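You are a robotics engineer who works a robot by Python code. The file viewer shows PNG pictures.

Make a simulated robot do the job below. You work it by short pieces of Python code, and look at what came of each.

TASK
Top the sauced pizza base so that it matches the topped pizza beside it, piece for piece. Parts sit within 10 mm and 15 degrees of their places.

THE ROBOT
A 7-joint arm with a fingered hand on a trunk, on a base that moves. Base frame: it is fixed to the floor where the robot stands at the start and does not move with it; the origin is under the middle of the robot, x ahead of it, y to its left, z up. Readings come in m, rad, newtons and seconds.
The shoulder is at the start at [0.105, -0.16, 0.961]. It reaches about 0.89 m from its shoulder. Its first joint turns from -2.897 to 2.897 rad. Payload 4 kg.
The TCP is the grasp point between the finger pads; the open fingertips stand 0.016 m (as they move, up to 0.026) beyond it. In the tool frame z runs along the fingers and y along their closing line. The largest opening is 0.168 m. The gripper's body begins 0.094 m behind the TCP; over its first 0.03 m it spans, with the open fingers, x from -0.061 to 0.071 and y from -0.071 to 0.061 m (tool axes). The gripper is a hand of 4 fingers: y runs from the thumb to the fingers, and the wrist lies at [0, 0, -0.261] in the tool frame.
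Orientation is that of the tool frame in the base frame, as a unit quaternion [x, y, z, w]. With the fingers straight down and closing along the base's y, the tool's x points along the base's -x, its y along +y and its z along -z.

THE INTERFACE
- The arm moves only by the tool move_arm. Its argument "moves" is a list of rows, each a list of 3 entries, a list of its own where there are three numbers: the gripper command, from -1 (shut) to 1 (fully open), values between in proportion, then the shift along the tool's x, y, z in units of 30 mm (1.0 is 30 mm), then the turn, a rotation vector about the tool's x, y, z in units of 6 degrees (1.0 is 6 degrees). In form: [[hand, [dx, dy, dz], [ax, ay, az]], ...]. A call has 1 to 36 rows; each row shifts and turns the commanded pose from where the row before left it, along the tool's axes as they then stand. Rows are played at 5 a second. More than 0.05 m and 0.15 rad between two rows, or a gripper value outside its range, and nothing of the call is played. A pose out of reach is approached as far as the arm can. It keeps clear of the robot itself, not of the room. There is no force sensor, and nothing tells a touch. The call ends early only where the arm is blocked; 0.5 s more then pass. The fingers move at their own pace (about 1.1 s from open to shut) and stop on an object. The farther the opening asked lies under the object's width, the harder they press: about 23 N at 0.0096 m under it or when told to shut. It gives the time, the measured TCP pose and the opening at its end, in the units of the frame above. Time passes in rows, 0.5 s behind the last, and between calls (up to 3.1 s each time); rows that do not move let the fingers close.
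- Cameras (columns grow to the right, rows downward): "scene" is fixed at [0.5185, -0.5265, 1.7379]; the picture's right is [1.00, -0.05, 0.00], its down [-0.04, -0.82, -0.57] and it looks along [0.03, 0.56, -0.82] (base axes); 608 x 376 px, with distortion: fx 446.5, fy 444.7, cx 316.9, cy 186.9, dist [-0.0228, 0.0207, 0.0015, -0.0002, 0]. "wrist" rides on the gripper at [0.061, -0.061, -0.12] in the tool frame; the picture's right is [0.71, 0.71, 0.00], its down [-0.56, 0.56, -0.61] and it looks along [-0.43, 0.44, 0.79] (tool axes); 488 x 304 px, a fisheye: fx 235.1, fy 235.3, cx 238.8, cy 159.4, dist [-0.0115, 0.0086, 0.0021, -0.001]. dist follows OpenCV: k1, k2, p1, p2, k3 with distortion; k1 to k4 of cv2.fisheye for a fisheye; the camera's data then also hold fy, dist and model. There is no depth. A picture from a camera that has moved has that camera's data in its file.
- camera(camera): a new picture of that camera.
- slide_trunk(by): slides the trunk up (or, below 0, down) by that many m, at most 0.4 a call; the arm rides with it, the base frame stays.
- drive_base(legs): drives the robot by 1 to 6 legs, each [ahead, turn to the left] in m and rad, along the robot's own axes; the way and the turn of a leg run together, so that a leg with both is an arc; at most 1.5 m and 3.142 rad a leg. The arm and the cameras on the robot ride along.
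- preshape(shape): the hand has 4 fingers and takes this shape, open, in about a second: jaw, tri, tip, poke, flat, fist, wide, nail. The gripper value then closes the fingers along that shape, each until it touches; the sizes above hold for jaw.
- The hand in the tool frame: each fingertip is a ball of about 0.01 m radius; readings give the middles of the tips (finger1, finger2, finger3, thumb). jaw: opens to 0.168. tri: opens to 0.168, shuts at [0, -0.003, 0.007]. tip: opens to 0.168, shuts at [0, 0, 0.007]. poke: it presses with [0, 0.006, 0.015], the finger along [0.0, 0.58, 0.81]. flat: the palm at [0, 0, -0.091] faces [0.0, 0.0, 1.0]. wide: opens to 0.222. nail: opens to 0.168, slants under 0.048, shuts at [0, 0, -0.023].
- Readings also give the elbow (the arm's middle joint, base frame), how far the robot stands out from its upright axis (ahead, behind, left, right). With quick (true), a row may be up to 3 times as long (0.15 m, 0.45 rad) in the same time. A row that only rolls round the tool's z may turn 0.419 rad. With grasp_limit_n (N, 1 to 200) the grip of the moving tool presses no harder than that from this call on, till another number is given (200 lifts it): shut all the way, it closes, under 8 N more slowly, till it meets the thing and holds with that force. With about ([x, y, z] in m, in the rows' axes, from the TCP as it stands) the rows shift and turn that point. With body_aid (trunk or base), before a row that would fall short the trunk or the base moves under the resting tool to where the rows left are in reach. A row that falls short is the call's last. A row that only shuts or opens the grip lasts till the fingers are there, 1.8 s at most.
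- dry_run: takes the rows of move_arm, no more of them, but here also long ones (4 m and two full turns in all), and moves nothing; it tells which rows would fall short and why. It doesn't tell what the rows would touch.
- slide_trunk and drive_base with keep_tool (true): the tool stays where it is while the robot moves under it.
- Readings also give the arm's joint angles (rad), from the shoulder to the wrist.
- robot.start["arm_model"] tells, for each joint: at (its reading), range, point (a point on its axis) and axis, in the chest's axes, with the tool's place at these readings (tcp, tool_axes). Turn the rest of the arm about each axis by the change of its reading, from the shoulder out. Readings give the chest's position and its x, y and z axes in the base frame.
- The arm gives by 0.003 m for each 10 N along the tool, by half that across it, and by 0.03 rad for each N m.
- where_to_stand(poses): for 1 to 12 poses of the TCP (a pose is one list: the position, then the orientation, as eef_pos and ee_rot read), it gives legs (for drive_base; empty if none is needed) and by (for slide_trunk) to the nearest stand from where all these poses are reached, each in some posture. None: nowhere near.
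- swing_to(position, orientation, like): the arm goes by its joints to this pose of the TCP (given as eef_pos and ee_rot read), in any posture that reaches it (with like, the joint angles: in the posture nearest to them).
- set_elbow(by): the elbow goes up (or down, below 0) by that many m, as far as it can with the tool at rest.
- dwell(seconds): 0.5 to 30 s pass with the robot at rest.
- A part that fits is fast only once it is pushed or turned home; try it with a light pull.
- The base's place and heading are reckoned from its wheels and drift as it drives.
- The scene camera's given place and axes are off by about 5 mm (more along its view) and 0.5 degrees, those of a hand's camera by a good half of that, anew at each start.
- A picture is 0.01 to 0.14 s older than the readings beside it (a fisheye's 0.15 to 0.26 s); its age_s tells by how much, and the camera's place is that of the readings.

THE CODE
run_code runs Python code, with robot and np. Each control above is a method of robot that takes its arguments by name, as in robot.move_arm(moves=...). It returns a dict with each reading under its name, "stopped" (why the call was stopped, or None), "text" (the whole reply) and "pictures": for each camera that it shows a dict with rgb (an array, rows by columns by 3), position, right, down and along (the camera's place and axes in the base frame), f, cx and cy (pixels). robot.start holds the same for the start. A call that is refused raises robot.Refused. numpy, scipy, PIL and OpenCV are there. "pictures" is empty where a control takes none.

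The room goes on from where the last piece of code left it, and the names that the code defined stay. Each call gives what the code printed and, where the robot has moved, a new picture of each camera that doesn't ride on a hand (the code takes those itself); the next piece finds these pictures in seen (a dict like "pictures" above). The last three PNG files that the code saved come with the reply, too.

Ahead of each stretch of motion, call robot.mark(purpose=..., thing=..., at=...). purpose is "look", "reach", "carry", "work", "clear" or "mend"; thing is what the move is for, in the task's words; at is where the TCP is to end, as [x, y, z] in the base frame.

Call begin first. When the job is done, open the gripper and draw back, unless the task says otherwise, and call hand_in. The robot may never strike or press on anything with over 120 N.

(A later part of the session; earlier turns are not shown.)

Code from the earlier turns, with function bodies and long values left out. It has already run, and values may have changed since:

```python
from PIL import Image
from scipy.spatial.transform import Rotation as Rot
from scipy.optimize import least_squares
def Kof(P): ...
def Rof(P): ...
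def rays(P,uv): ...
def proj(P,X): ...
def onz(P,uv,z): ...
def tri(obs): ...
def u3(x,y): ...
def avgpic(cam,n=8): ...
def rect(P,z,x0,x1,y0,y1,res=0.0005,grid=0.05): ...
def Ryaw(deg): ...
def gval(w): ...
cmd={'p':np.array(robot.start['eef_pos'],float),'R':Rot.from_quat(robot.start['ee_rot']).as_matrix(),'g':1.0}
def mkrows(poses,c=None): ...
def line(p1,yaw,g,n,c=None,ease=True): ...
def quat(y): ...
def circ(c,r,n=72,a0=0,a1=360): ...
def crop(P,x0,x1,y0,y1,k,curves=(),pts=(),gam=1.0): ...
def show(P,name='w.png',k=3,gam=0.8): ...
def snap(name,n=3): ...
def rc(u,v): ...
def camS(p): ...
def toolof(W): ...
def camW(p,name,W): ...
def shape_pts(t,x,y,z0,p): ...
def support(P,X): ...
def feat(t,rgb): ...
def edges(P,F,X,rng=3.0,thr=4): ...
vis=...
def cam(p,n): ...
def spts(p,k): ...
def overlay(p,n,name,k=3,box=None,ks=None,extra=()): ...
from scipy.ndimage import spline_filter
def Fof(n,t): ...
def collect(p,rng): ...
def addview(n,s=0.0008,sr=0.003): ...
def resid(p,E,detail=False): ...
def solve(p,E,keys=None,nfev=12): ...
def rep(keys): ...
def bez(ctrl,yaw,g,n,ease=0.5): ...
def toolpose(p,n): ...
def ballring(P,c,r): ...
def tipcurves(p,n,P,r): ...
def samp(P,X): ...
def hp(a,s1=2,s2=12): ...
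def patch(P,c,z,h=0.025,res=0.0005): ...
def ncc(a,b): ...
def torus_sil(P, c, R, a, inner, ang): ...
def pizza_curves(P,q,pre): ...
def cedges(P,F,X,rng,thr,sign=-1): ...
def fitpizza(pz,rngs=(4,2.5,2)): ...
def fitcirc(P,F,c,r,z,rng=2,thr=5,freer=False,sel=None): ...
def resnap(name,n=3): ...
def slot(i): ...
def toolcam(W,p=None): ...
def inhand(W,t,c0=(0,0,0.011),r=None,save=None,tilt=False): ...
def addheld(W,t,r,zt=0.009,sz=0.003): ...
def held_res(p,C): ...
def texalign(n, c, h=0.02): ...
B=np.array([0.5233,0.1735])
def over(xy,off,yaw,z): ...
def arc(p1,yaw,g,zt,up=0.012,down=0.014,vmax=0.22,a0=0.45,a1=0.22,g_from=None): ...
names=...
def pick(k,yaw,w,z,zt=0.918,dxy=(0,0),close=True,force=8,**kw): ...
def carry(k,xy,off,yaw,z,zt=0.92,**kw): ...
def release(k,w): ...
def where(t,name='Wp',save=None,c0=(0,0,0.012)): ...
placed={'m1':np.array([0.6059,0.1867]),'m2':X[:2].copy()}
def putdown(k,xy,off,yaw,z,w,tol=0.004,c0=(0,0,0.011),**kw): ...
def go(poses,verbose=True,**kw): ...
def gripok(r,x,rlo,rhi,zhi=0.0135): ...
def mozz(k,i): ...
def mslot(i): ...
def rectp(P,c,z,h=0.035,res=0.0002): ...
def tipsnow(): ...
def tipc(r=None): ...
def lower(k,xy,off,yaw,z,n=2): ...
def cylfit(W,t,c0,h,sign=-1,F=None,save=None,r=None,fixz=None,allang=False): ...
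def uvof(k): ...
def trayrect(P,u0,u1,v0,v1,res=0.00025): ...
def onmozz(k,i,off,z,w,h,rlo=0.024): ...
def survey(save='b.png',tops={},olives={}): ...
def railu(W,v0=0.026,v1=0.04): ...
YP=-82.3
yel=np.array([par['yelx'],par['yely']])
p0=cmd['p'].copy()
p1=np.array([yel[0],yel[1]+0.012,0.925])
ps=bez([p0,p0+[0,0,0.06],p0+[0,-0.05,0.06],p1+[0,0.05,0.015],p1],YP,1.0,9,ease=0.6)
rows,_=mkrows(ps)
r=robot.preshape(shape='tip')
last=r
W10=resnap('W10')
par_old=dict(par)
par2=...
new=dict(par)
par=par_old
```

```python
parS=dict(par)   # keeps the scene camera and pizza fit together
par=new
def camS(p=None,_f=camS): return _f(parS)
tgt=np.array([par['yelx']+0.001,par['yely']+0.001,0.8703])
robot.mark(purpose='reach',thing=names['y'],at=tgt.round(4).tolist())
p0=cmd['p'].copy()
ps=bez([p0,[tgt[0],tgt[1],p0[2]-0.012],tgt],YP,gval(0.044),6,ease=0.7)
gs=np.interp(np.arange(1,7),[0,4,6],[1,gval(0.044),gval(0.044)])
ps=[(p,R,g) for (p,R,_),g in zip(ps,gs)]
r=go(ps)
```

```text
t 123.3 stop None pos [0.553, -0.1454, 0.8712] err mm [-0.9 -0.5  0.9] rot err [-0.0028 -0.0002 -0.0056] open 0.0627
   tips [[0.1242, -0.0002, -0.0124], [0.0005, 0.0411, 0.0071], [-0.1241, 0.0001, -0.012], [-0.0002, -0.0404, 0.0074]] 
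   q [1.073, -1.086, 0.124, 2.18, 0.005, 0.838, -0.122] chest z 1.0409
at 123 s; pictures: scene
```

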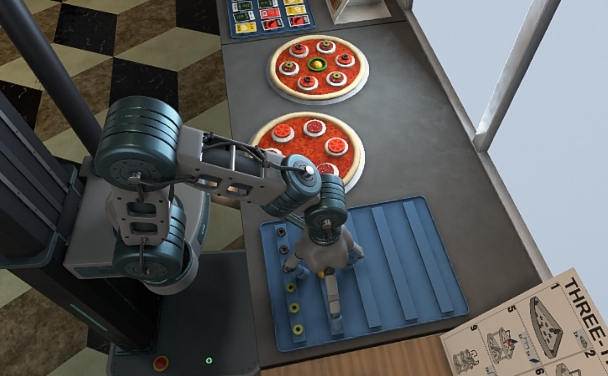

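```python
def smallfit(W,t,c0,zbase=None,save=None,skip=(),freez=False,F=None,rngs=(7,4,2)):
    """silhouette fit of a small part in tool axes; returns the centre of its underside"""
    P=toolcam(W);F=spline_filter((feat(t,W['rgb']) if F is None else F).astype(float),3,mode='nearest');tp,Rt=toolof(W)
    z0=c0[2] if zbase is None else tp[2]-zbase;x=np.array([c0[0],c0[1],z0],float)
    q=dict(par,hk=0.006,hg=0.006);base=shape_pts(t,0,0,0,q)*[1,1,-1]
    if t in 'kg': base=np.vstack([circ([0,0,-z],r,48) for z,r in ((0,0.0088),(0.0015,0.0100),(0.0045,0.0100),(0.006,0.0088))])
    X=lambda x:base+[x[0],x[1],x[2] if freez else z0]
    for rng in rngs:
        e=edges(P,F,X(x),rng,2);e=e[~np.isin(e[:,0].astype(int),skip)]
        s=least_squares(lambda x:np.r_[support(P,X(x))[0][e[:,0].astype(int)]-e[:,1],(x[2]-z0)/0.01],x,loss='cauchy',f_scale=0.5,x_scale=0.002);x=s.x
    if save: Image.fromarray(crop(P,170,310,75,205,8,[(X(x)[::1],(255,255,0))] if t!='y' else [(support(P,X(x))[1] is None or X(x)[:48],(255,0,255))],
        pts=[(np.array(last['fingertips'])[[1,3]]+[0,0,0.0045],(0,255,0))],gam=0.75)).save(save)
    Xw=tp+Rt@x;print('  in hand mm',(x*1000).round(1),'fit',np.median(np.abs(s.fun)).round(2),len(e),'| world',Xw.round(4),'tcp',tp.round(4));return x,Xw
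Wp=resnap('Wp');x,X=smallfit(Wp,'y',(0,0,0),zbase=par['zr'],save='a.png');print(tipsnow())
```

```text
in hand mm [-0.8 -0.5 13.1] fit 0.14 24 | world [ 0.5514 -0.1447  0.857 ] tcp [ 0.5518 -0.1439  0.8701]
[[ 124.1   -0.3  -11.7]
 [  -0.6   41.4    7.3]
 [-124.    -1.5  -10.7]
 [   0.5  -41.2    8.3]]
at 123 s; pictures: scene, a.png
```

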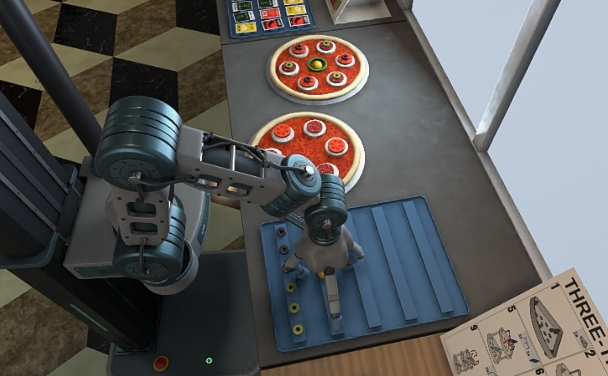

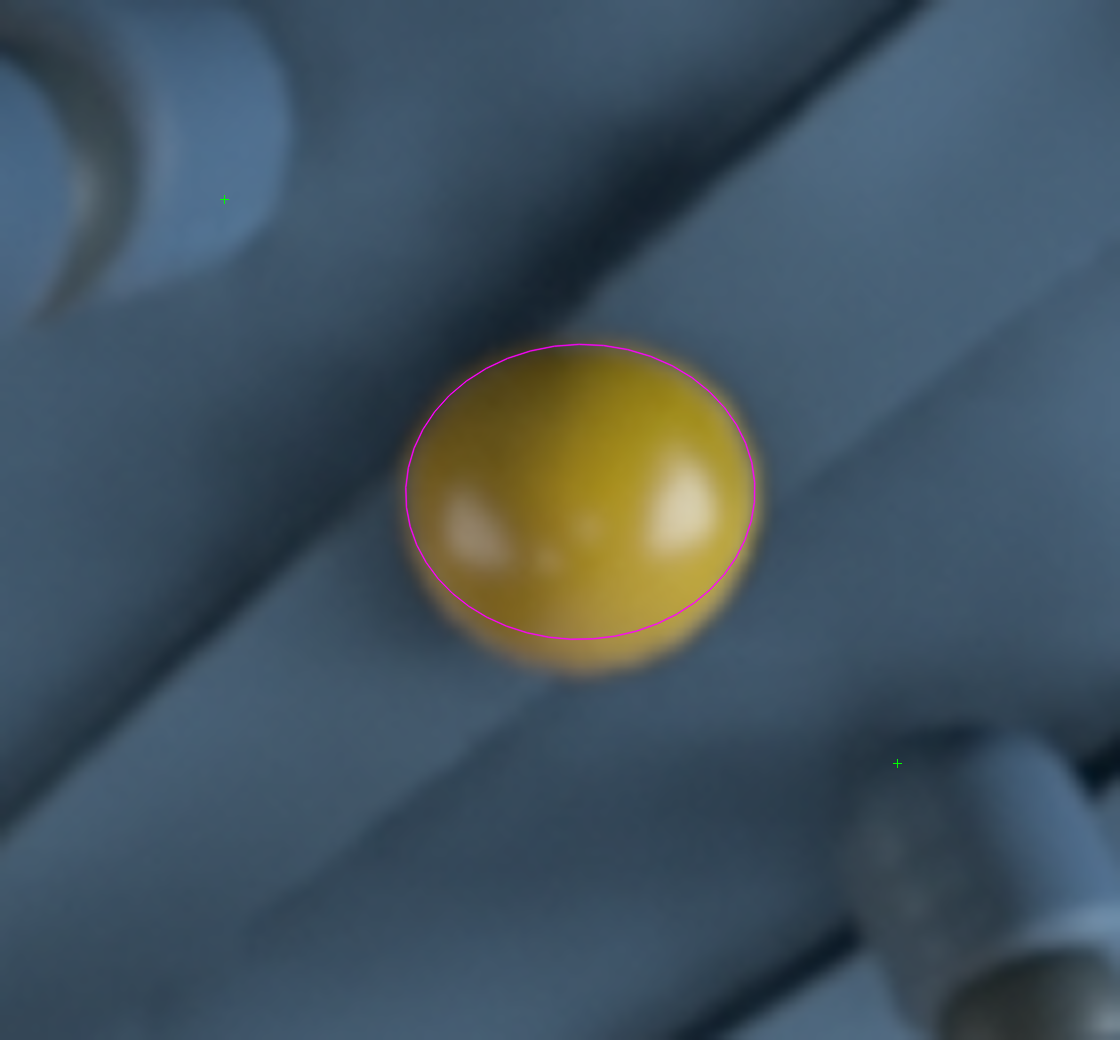

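```python
b=cmd['p']+cmd['R']@np.array([-0.001,0,0])+[0,0,0.0015];R=cmd['R']
robot.mark(purpose='reach',thing=names['y'],at=b.round(4).tolist())
r=go([(b,R,gval(0.040)),(b,R,-1.0)],grasp_limit_n=4)
Wp=resnap('Wp');x,X=smallfit(Wp,'y',(0,0,0),zbase=par['zr'],save='a.png',skip=(2,3,4,14,15,16))
```

```text
t 124.2 stop None pos [0.5527, -0.1472, 0.8718] err mm [-1.3 -1.3  0. ] rot err [-0.0028 -0.0002 -0.0056] open 0.0323
   tips [[0.1242, -0.0002, -0.0124], [0.0005, 0.0262, 0.0068], [-0.1241, 0.0001, -0.012], [-0.0001, -0.0248, 0.0071]] 
   q [1.075, -1.084, 0.122, 2.182, 0.003, 0.84, -0.126] chest z 1.0408
  in hand mm [-0.7  0.9 15. ] fit 0.2 18 | world [ 0.554  -0.1449  0.857 ] tcp [ 0.5531 -0.1444  0.8719]
at 124 s; pictures: scene, a.png
```

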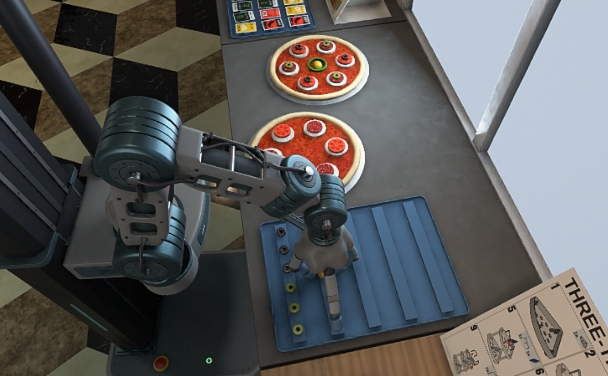

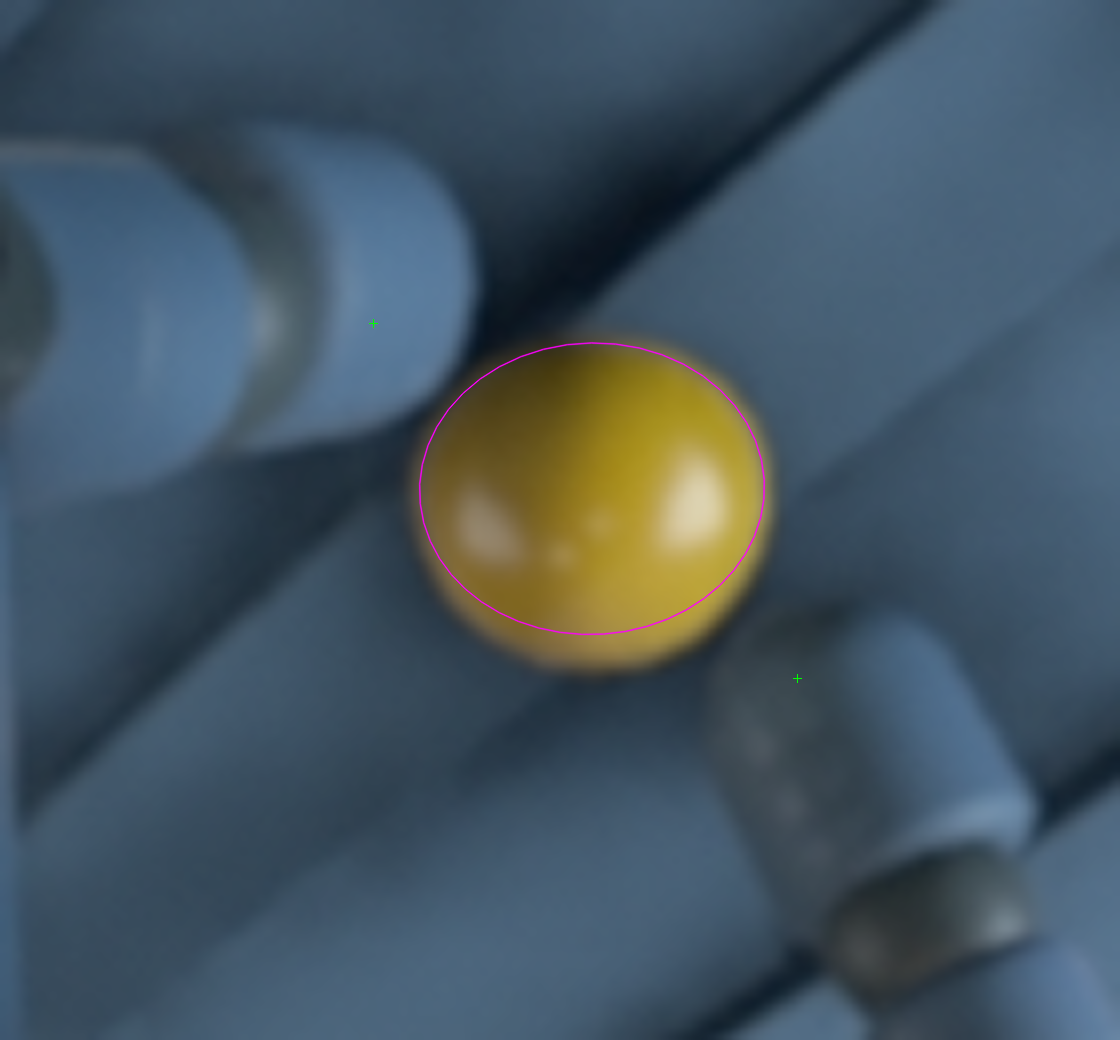

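```python
print(tipsnow());Wp=resnap('Wp');x,X=smallfit(Wp,'y',(0,0,0),zbase=par['zr'],save='a.png',skip=(2,3,4,14,15,16))
```

```text
[[ 124.1   -0.4  -11.2]
 [  -0.4   25.1    7.8]
 [-124.    -1.7  -11.2]
 [  -0.5  -26.3    7.8]]
  in hand mm [-0.7  0.9 15. ] fit 0.28 18 | world [ 0.554  -0.1449  0.857 ] tcp [ 0.5531 -0.1444  0.8719]
at 124 s; pictures: scene, a.png
```

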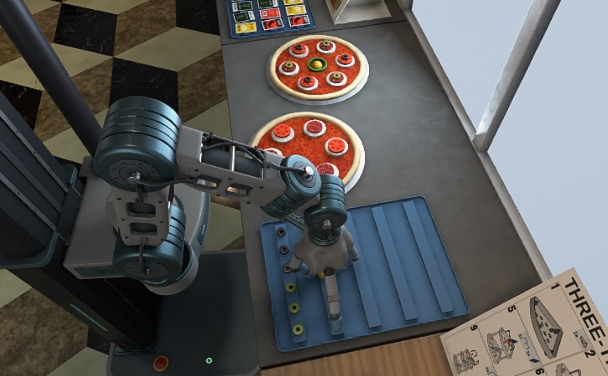

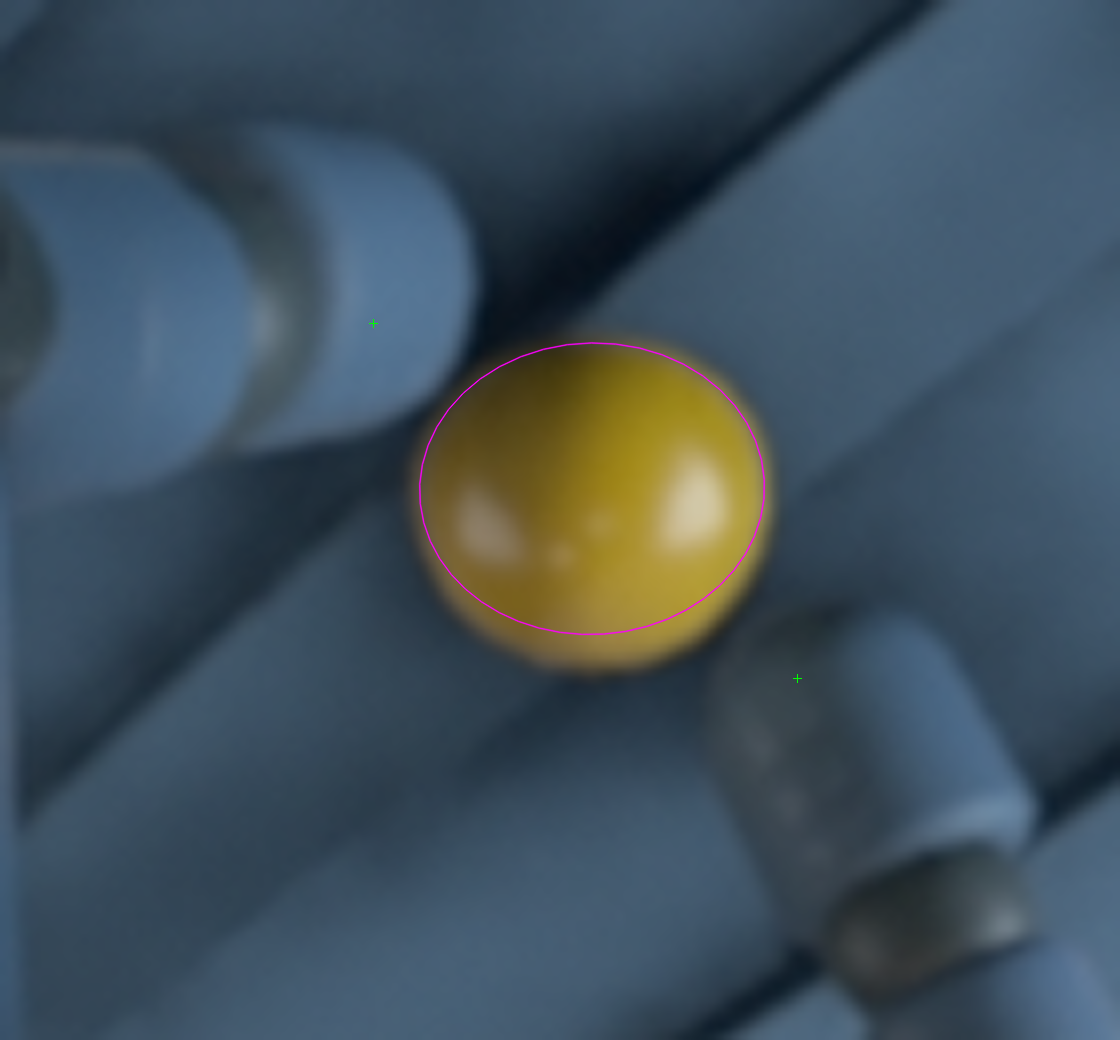

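```python
robot.mark(purpose='carry',thing=names['y'],at=[*B.round(4).tolist(),0.878])
p=cmd['p'].copy()
r=go([(p+[0,0,dz],cmd['R'],-1.0) for dz in (0.0003,0.0008,0.002,0.006,0.014)])
Wp=resnap('Wp');x,X=smallfit(Wp,'y',(0,0,0.016),save='a.png',skip=(2,3,4,14,15,16),freez=True)
```

```text
t 125.7 stop None pos [0.5539, -0.1461, 0.8853] err mm [-0.1 -0.2 -0.5] rot err [-0.0028 -0.0002 -0.0056] open 0.021
   tips [[0.1161, 0.0, -0.0065], [-0.001, 0.0231, 0.0073], [-0.111, 0.0005, -0.0033], [0.0004, -0.0201, 0.0065]] 
   q [1.07, -1.079, 0.094, 2.162, 0.003, 0.885, -0.127] chest z 1.0408
  in hand mm [ 0.1  0.2 13.5] fit 0.1 16 | world [ 0.5544 -0.1452  0.8715] tcp [ 0.5542 -0.1453  0.8851]
at 126 s; pictures: scene, a.png
```

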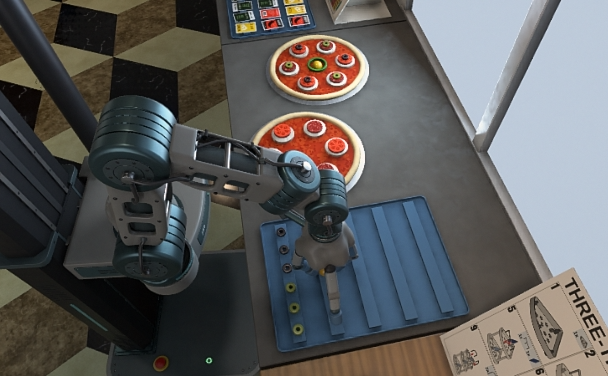

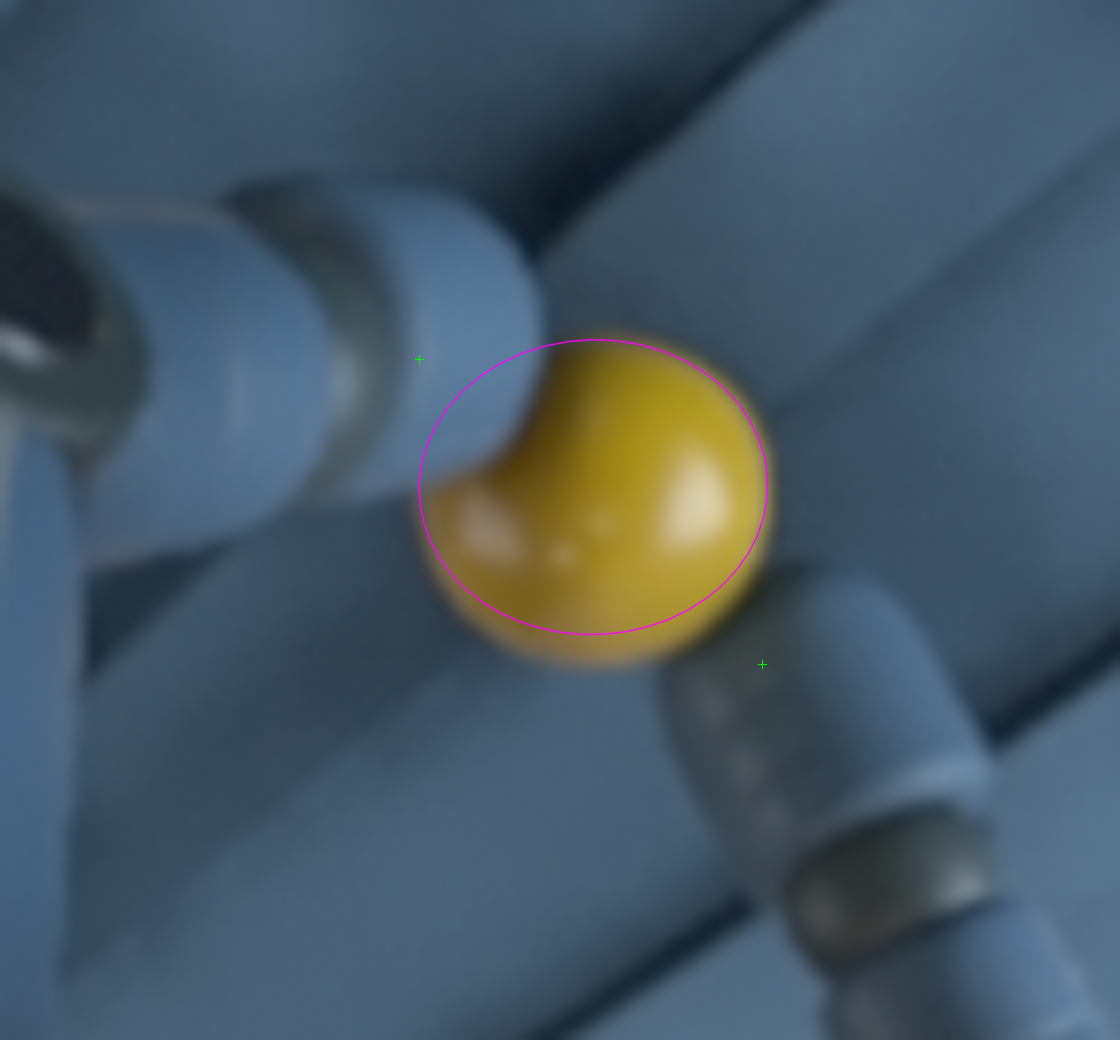

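```python
print(tipsnow());Wp=resnap('Wp');x,X=smallfit(Wp,'y',(0,0,0.015),save='a.png',skip=(2,3,4,14,15,16),freez=True);show(Wp)
```

```text
[[ 116.    -0.5   -5.2]
 [  -0.    22.2    7.8]
 [-111.    -0.9   -2.2]
 [  -0.2  -21.3    7.8]]
  in hand mm [ 0.1  0.3 13.6] fit 0.09 16 | world [ 0.5545 -0.1452  0.8715] tcp [ 0.5542 -0.1453  0.8851]
at 126 s; pictures: scene, a.png, w.png
```

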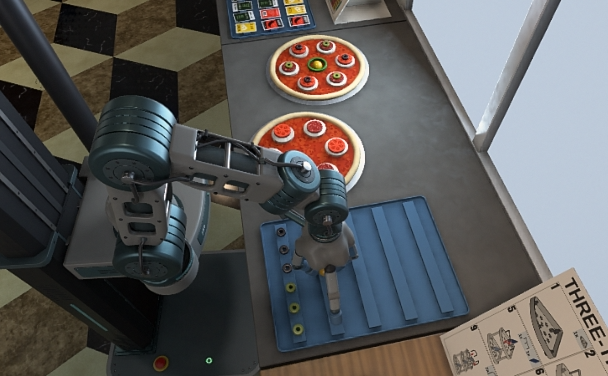

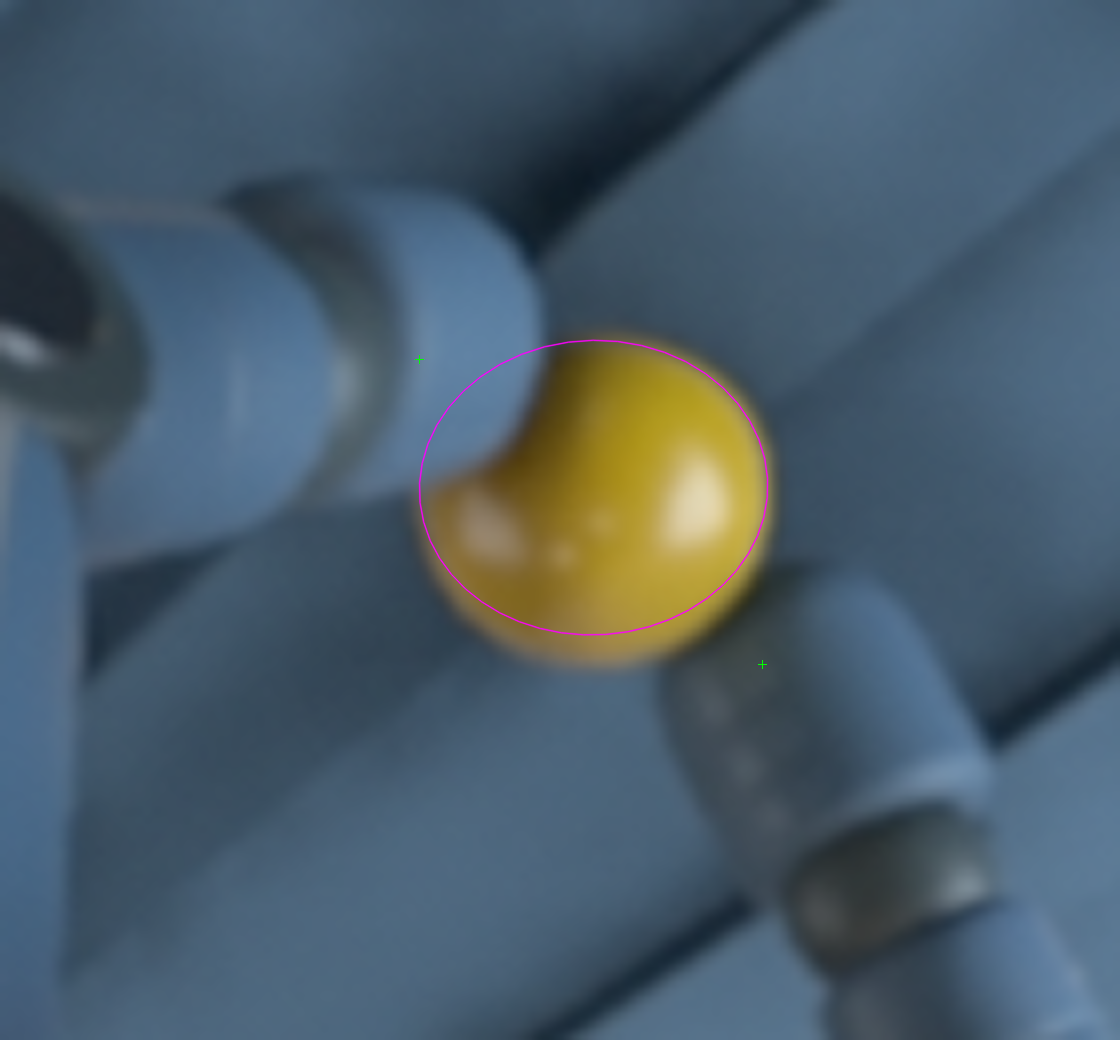

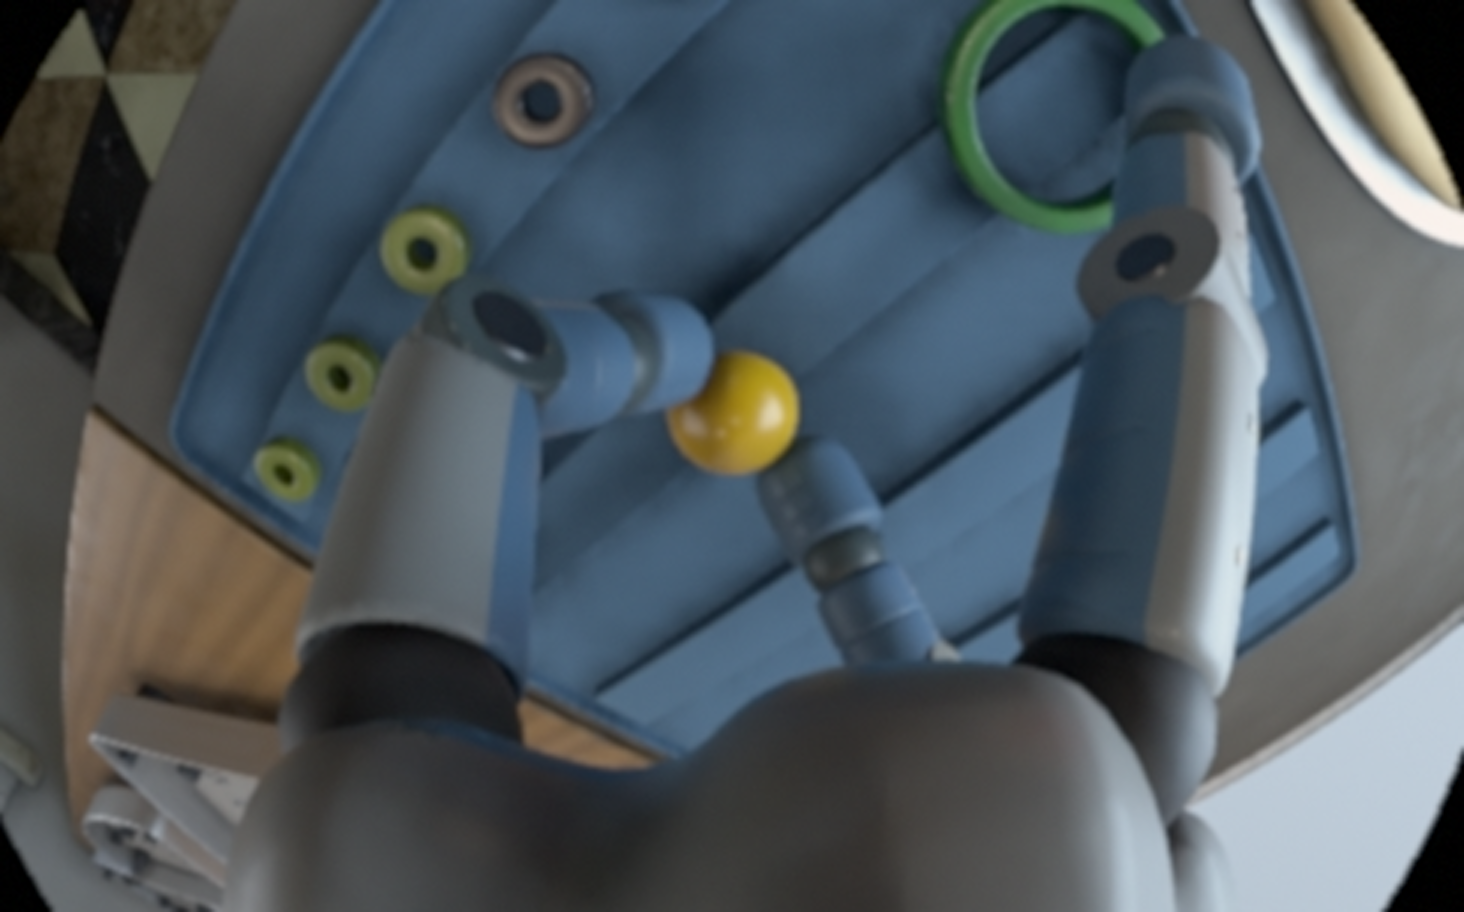

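```python
B=np.array([0.5235,0.1727])
tgt=np.array([*B,0.893])
robot.mark(purpose='carry',thing=names['y'],at=[*B.round(4).tolist(),0.878])
r=go(arc(tgt,YP,-1.0,0.924,down=0.005,up=0.005))
Wp=resnap('Wp');x,X=smallfit(Wp,'y',(0,0,0.015),save='a.png',skip=(2,3,4,14,15,16),freez=True,F=Wp['rgb'][...,1]-Wp['rgb'][...,2]);show(Wp)
```

```text
t 128.5 stop None pos [0.5236, 0.1731, 0.8915] err mm [ 0.1  0.4 -1.5] rot err [-0.0028 -0.0002 -0.0056] open 0.0226
   tips [[0.1161, 0.0, -0.0065], [0.0013, 0.0221, 0.0069], [-0.1101, -0.0001, -0.0023], [0.0004, -0.0201, 0.0065]] 
   q [0.415, -1.292, 0.117, 2.107, 0.005, 0.922, 0.74] chest z 1.0408
  in hand mm [ 0.2  0.3 13.3] fit 0.16 15 | world [0.5249 0.173  0.8775] tcp [0.5246 0.1729 0.8909]
at 129 s; pictures: scene, a.png, w.png
```

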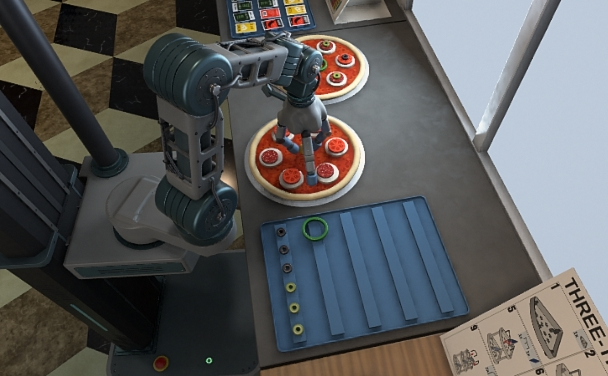

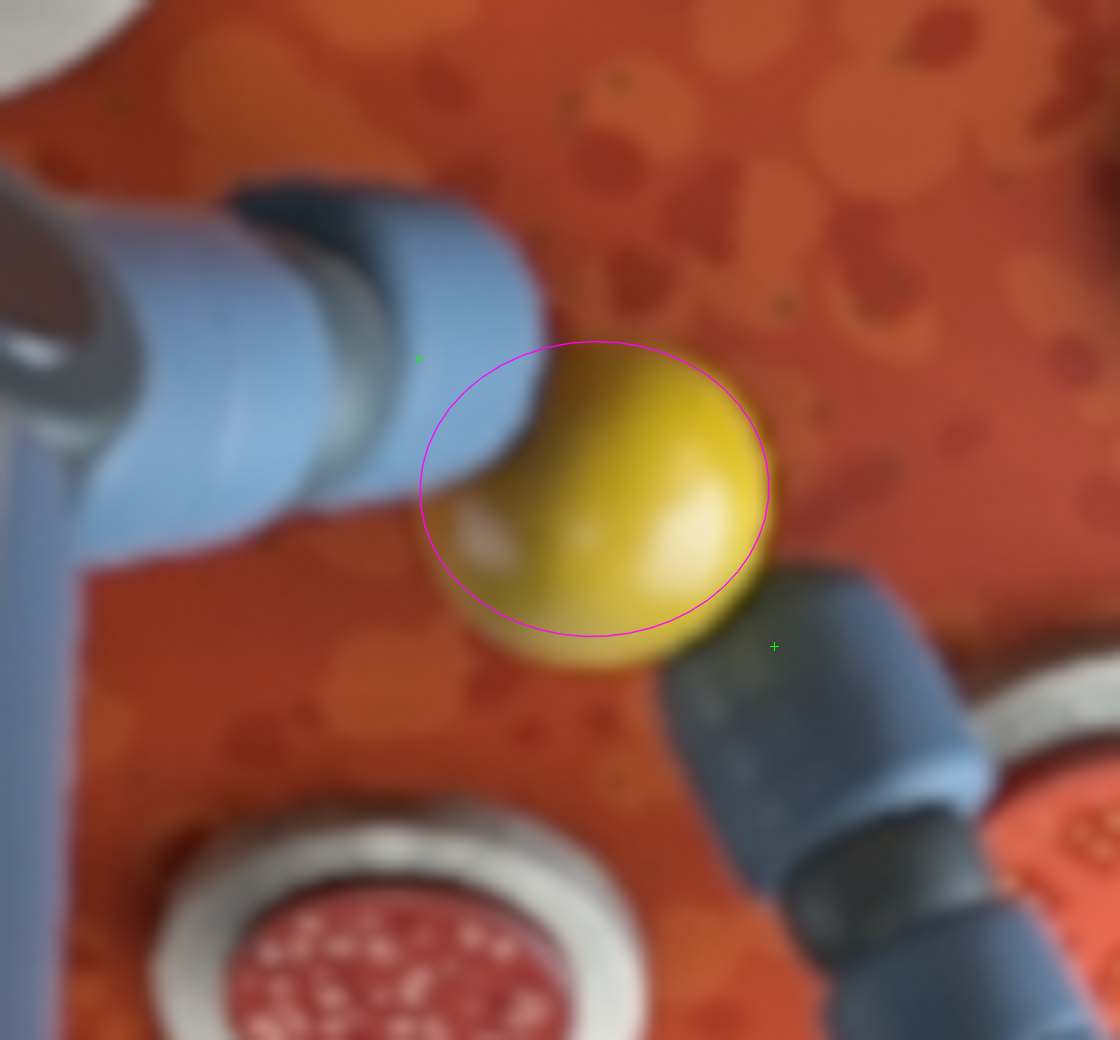

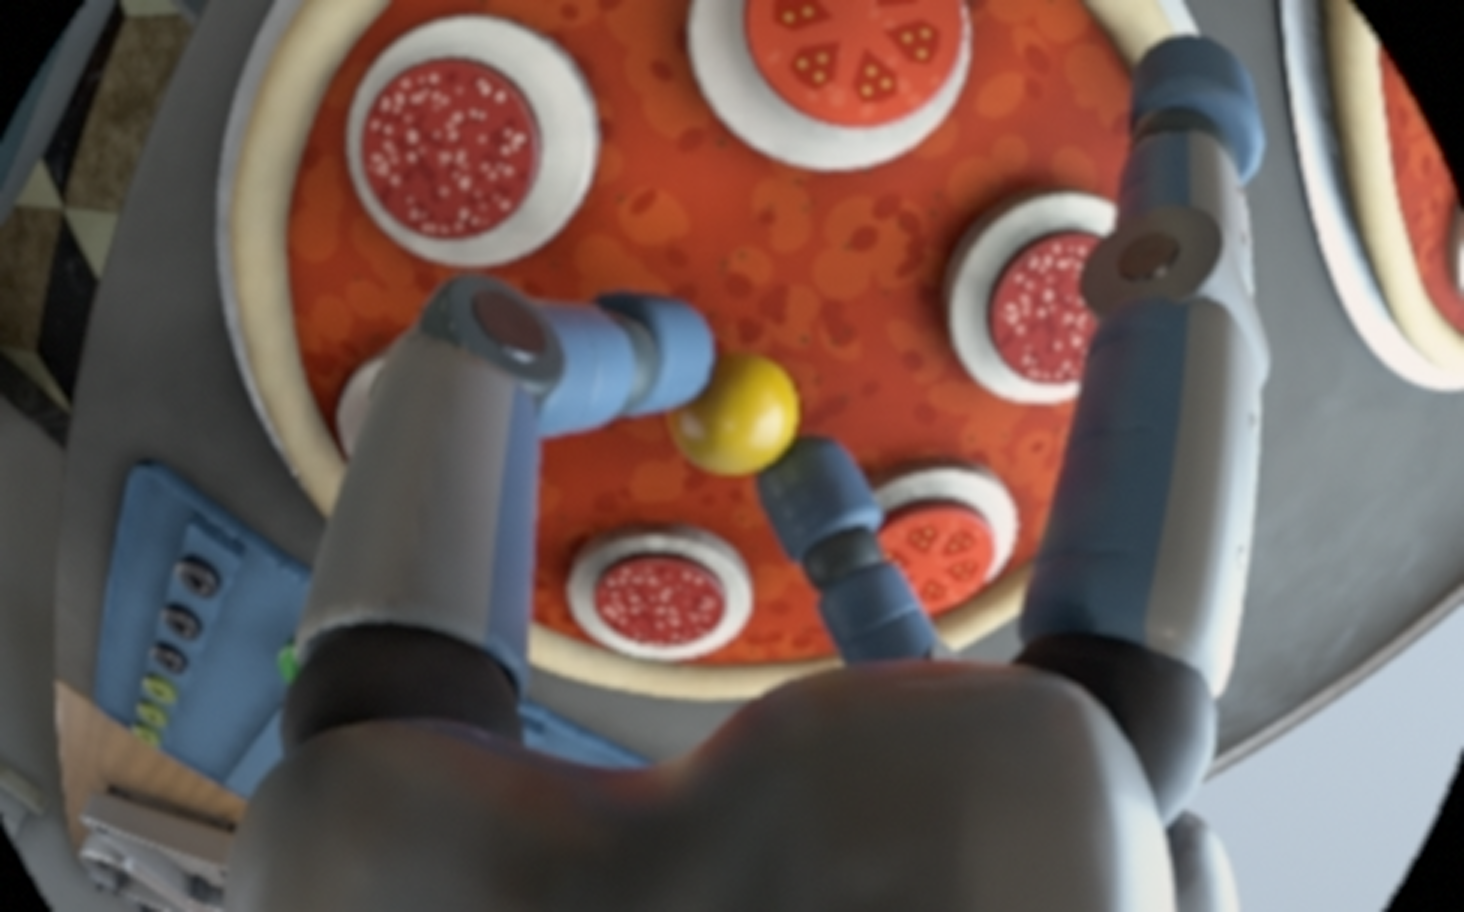

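```python
r=lower('yel',B+[-0.0005,0],(0.0002,0.0006),YP,0.8785)
r=release('yel',0.042)
```

```text
t 129.3 stop None pos [0.5234, 0.1713, 0.8771] err mm [ 1.  -1.1 -1.4] rot err [-0.0028 -0.0002 -0.0056] open 0.0227
   tips [[0.1161, 0.0, -0.0065], [0.0013, 0.0221, 0.0069], [-0.1101, -0.0001, -0.0023], [0.0004, -0.0201, 0.0065]] 
   q [0.417, -1.295, 0.141, 2.131, 0.003, 0.871, 0.742] chest z 1.0408
t 130.6 stop None pos [0.5234, 0.1712, 0.877] err mm [ 1.  -1.2 -1.5] rot err [-0.0041 -0.0017 -0.0028] open 0.042
   tips [[0.1229, 0.0002, -0.0121], [-0.0004, 0.031, 0.0073], [-0.1236, 0.0003, -0.012], [0.0006, -0.0297, 0.0072]] 
   q [0.417, -1.295, 0.14, 2.131, 0.003, 0.871, 0.742] chest z 1.0408
at 131 s; pictures: scene
```

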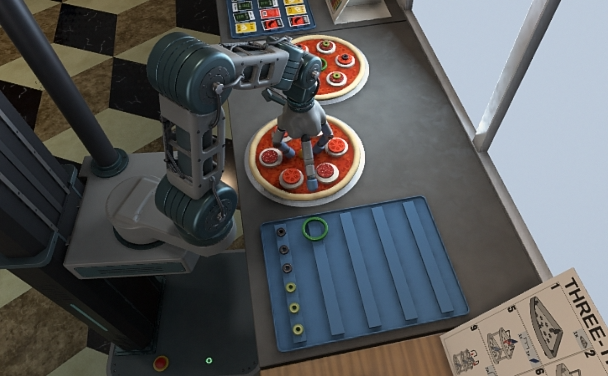

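```python
Wp=resnap('Wp');x,X=smallfit(Wp,'y',(0,0,0.02),zbase=0.8572,save='a.png',skip=(),F=Wp['rgb'][...,1]-Wp['rgb'][...,2]);print((X[:2]-B)*1000);placed['yel']=X[:2];print(tipsnow())
Sn=avgpic('scene',4);PS=camS();PS['rgb']=Sn['rgb']
Image.fromarray(crop(PS,265,345,205,345,9,[(spts(parS,k),(255,255,0)) for k in ['ring','k1','k2','k3','g1','g2','g3']],gam=0.8)).save('b.png')
```

```text
in hand mm [-1.   1.3 20.2] fit 0.28 23 | world [0.525  0.1699 0.8572] tcp [0.5235 0.1708 0.8774]
[ 1.512  -2.7781]
[[ 122.6    1.   -11.5]
 [  -0.7   31.8    7.5]
 [-123.5    0.   -11.5]
 [  -0.3  -30.8    7.5]]
noise 1.0821741911027492
at 131 s; pictures: scene, a.png, b.png
```

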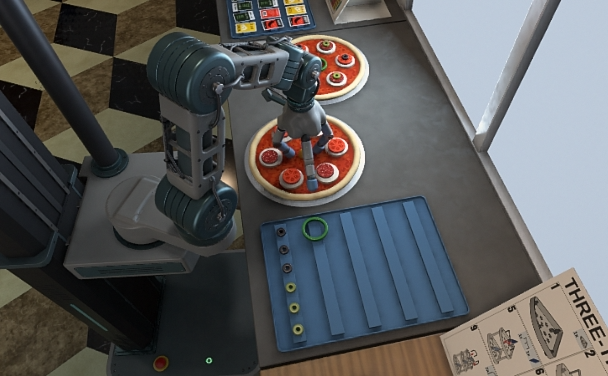

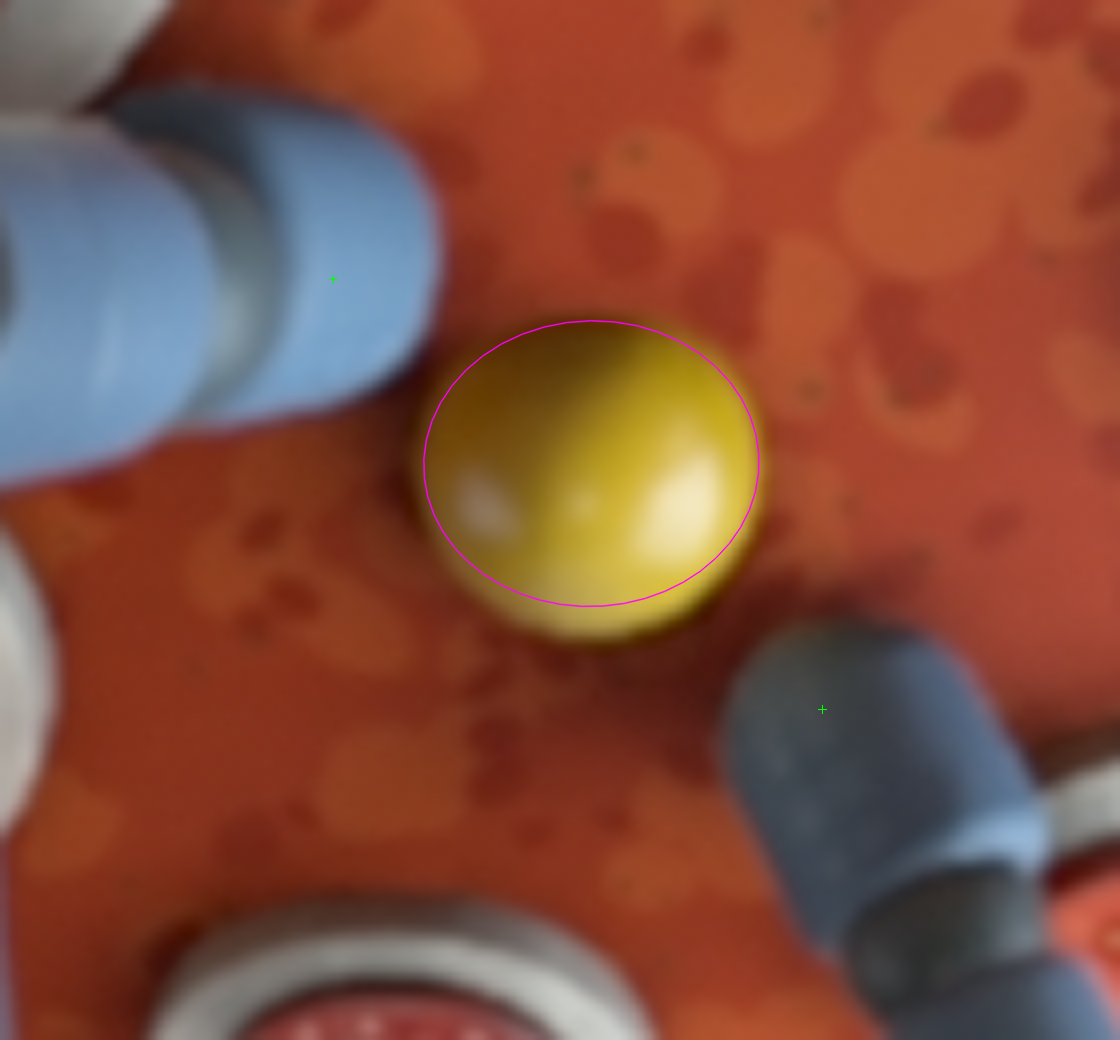

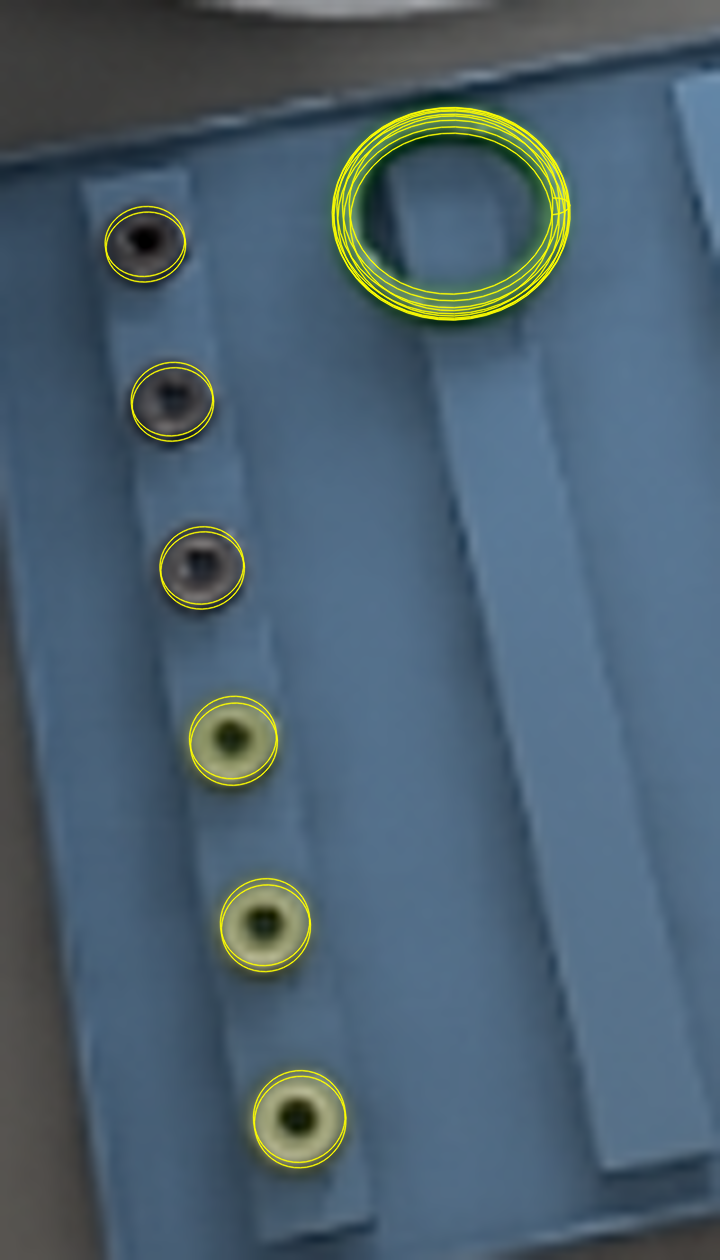

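```python
r=pick('ring',YP,0.072,0.8730,force=4,zt=0.922,dxy=(0.0003,0.0008),up=0.016)
Wp=resnap('Wp');x,X=smallfit(Wp,'r',(0,0,0),zbase=par['zr'],save='a.png',skip=(2,3,4,14,15,16))
```

```text
ring rows 12
t 134.2 stop None pos [0.5392, -0.0445, 0.8733] err mm [-1.  -1.5  0.3] rot err [ 0.003  -0.0026 -0.0028] open 0.0525
   tips [[0.1185, -0.0005, -0.0072], [0.0003, 0.0366, 0.0067], [-0.1178, -0.0003, -0.0061], [0.0001, -0.0365, 0.0068]] 
   q [0.899, -1.213, 0.035, 2.285, -0.002, 0.82, 0.182] chest z 1.0405
  in hand mm [-2.1  1.6 15.6] fit 0.36 17 | world [ 0.5423 -0.0456  0.857 ] tcp [ 0.5404 -0.0438  0.8726]
at 134 s; pictures: scene, a.png
```

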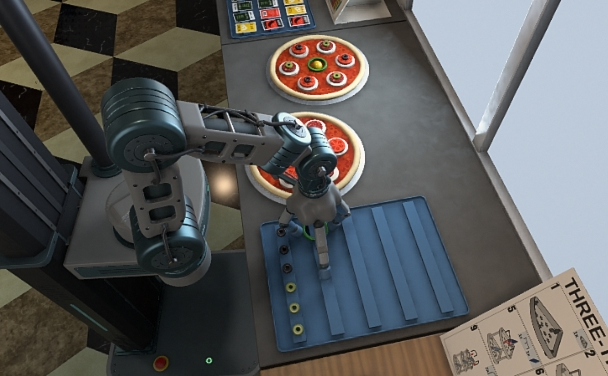

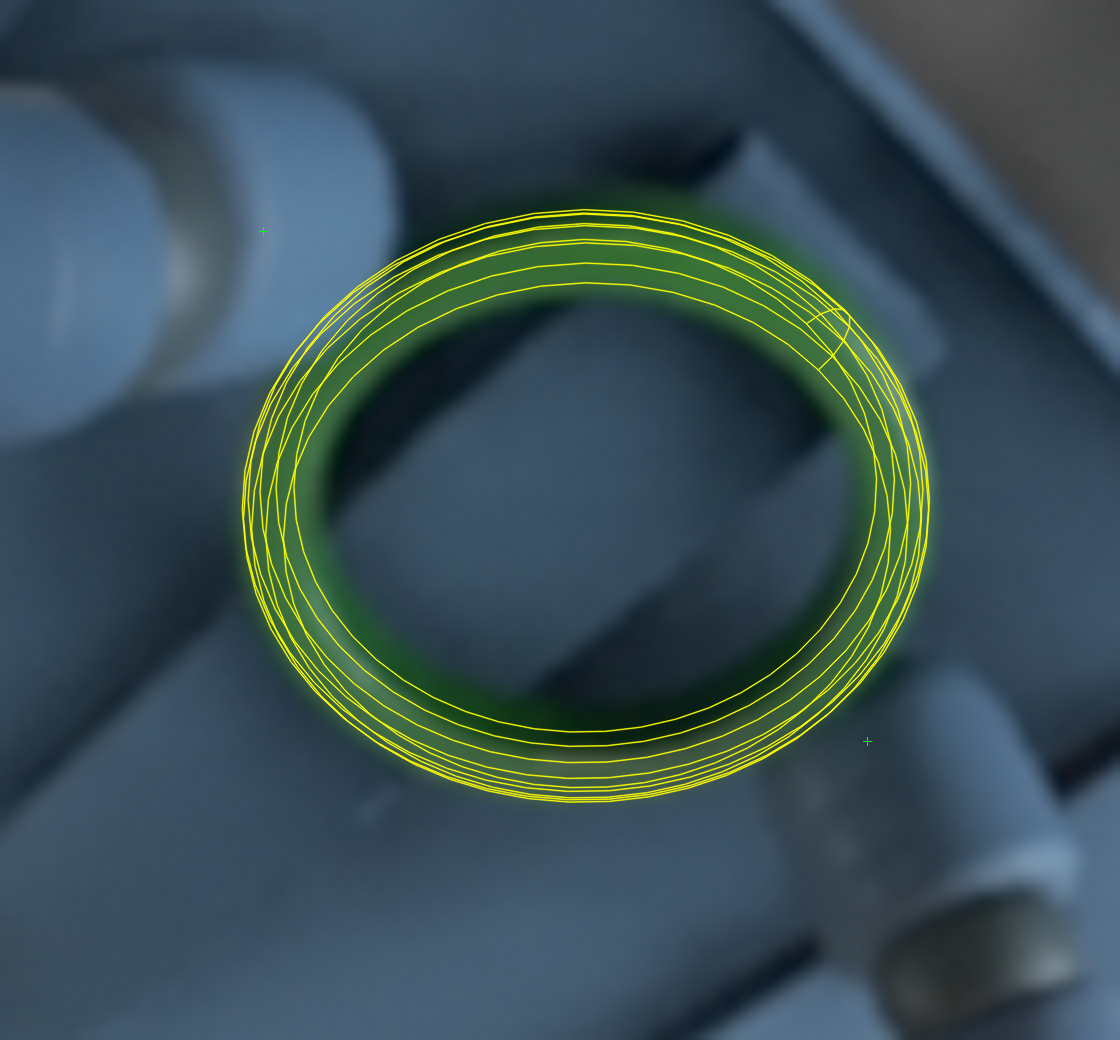

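```python
YR=-67.3
tgt=np.array([*B,0.912])
robot.mark(purpose='carry',thing=names['r'],at=[*B.round(4).tolist(),0.878])
r=go(arc(tgt,YR,-1.0,0.925,down=0.002,up=0.012,a0=0.25))
Wp=resnap('Wp');im=Wp['rgb'];x,X=smallfit(Wp,'r',(0,0,0.0156),save='a.png',skip=(2,3,4,14,15,16),freez=True,F=np.clip(np.log(im[...,1]+4)-np.log(im[...,0]+4),-0.5,0.3)*100);show(Wp)
```

```text
t 136.7 stop None pos [0.5217, 0.1726, 0.9117] err mm [-1.8 -0.1 -0.3] rot err [ 0.0017 -0.0011 -0.0047] open 0.052
   tips [[0.1081, -0.0002, -0.0004], [0.0003, 0.0366, 0.0067], [-0.108, -0.0005, 0.0], [0.0001, -0.0365, 0.0068]] 
   q [0.438, -1.318, 0.082, 2.072, -0.002, 0.986, 0.483] chest z 1.0405
  in hand mm [-2.2  1.9 16.3] fit 0.22 18 | world [0.5261 0.1717 0.8954] tcp [0.5235 0.1729 0.9117]
at 137 s; pictures: scene, a.png, w.png
```

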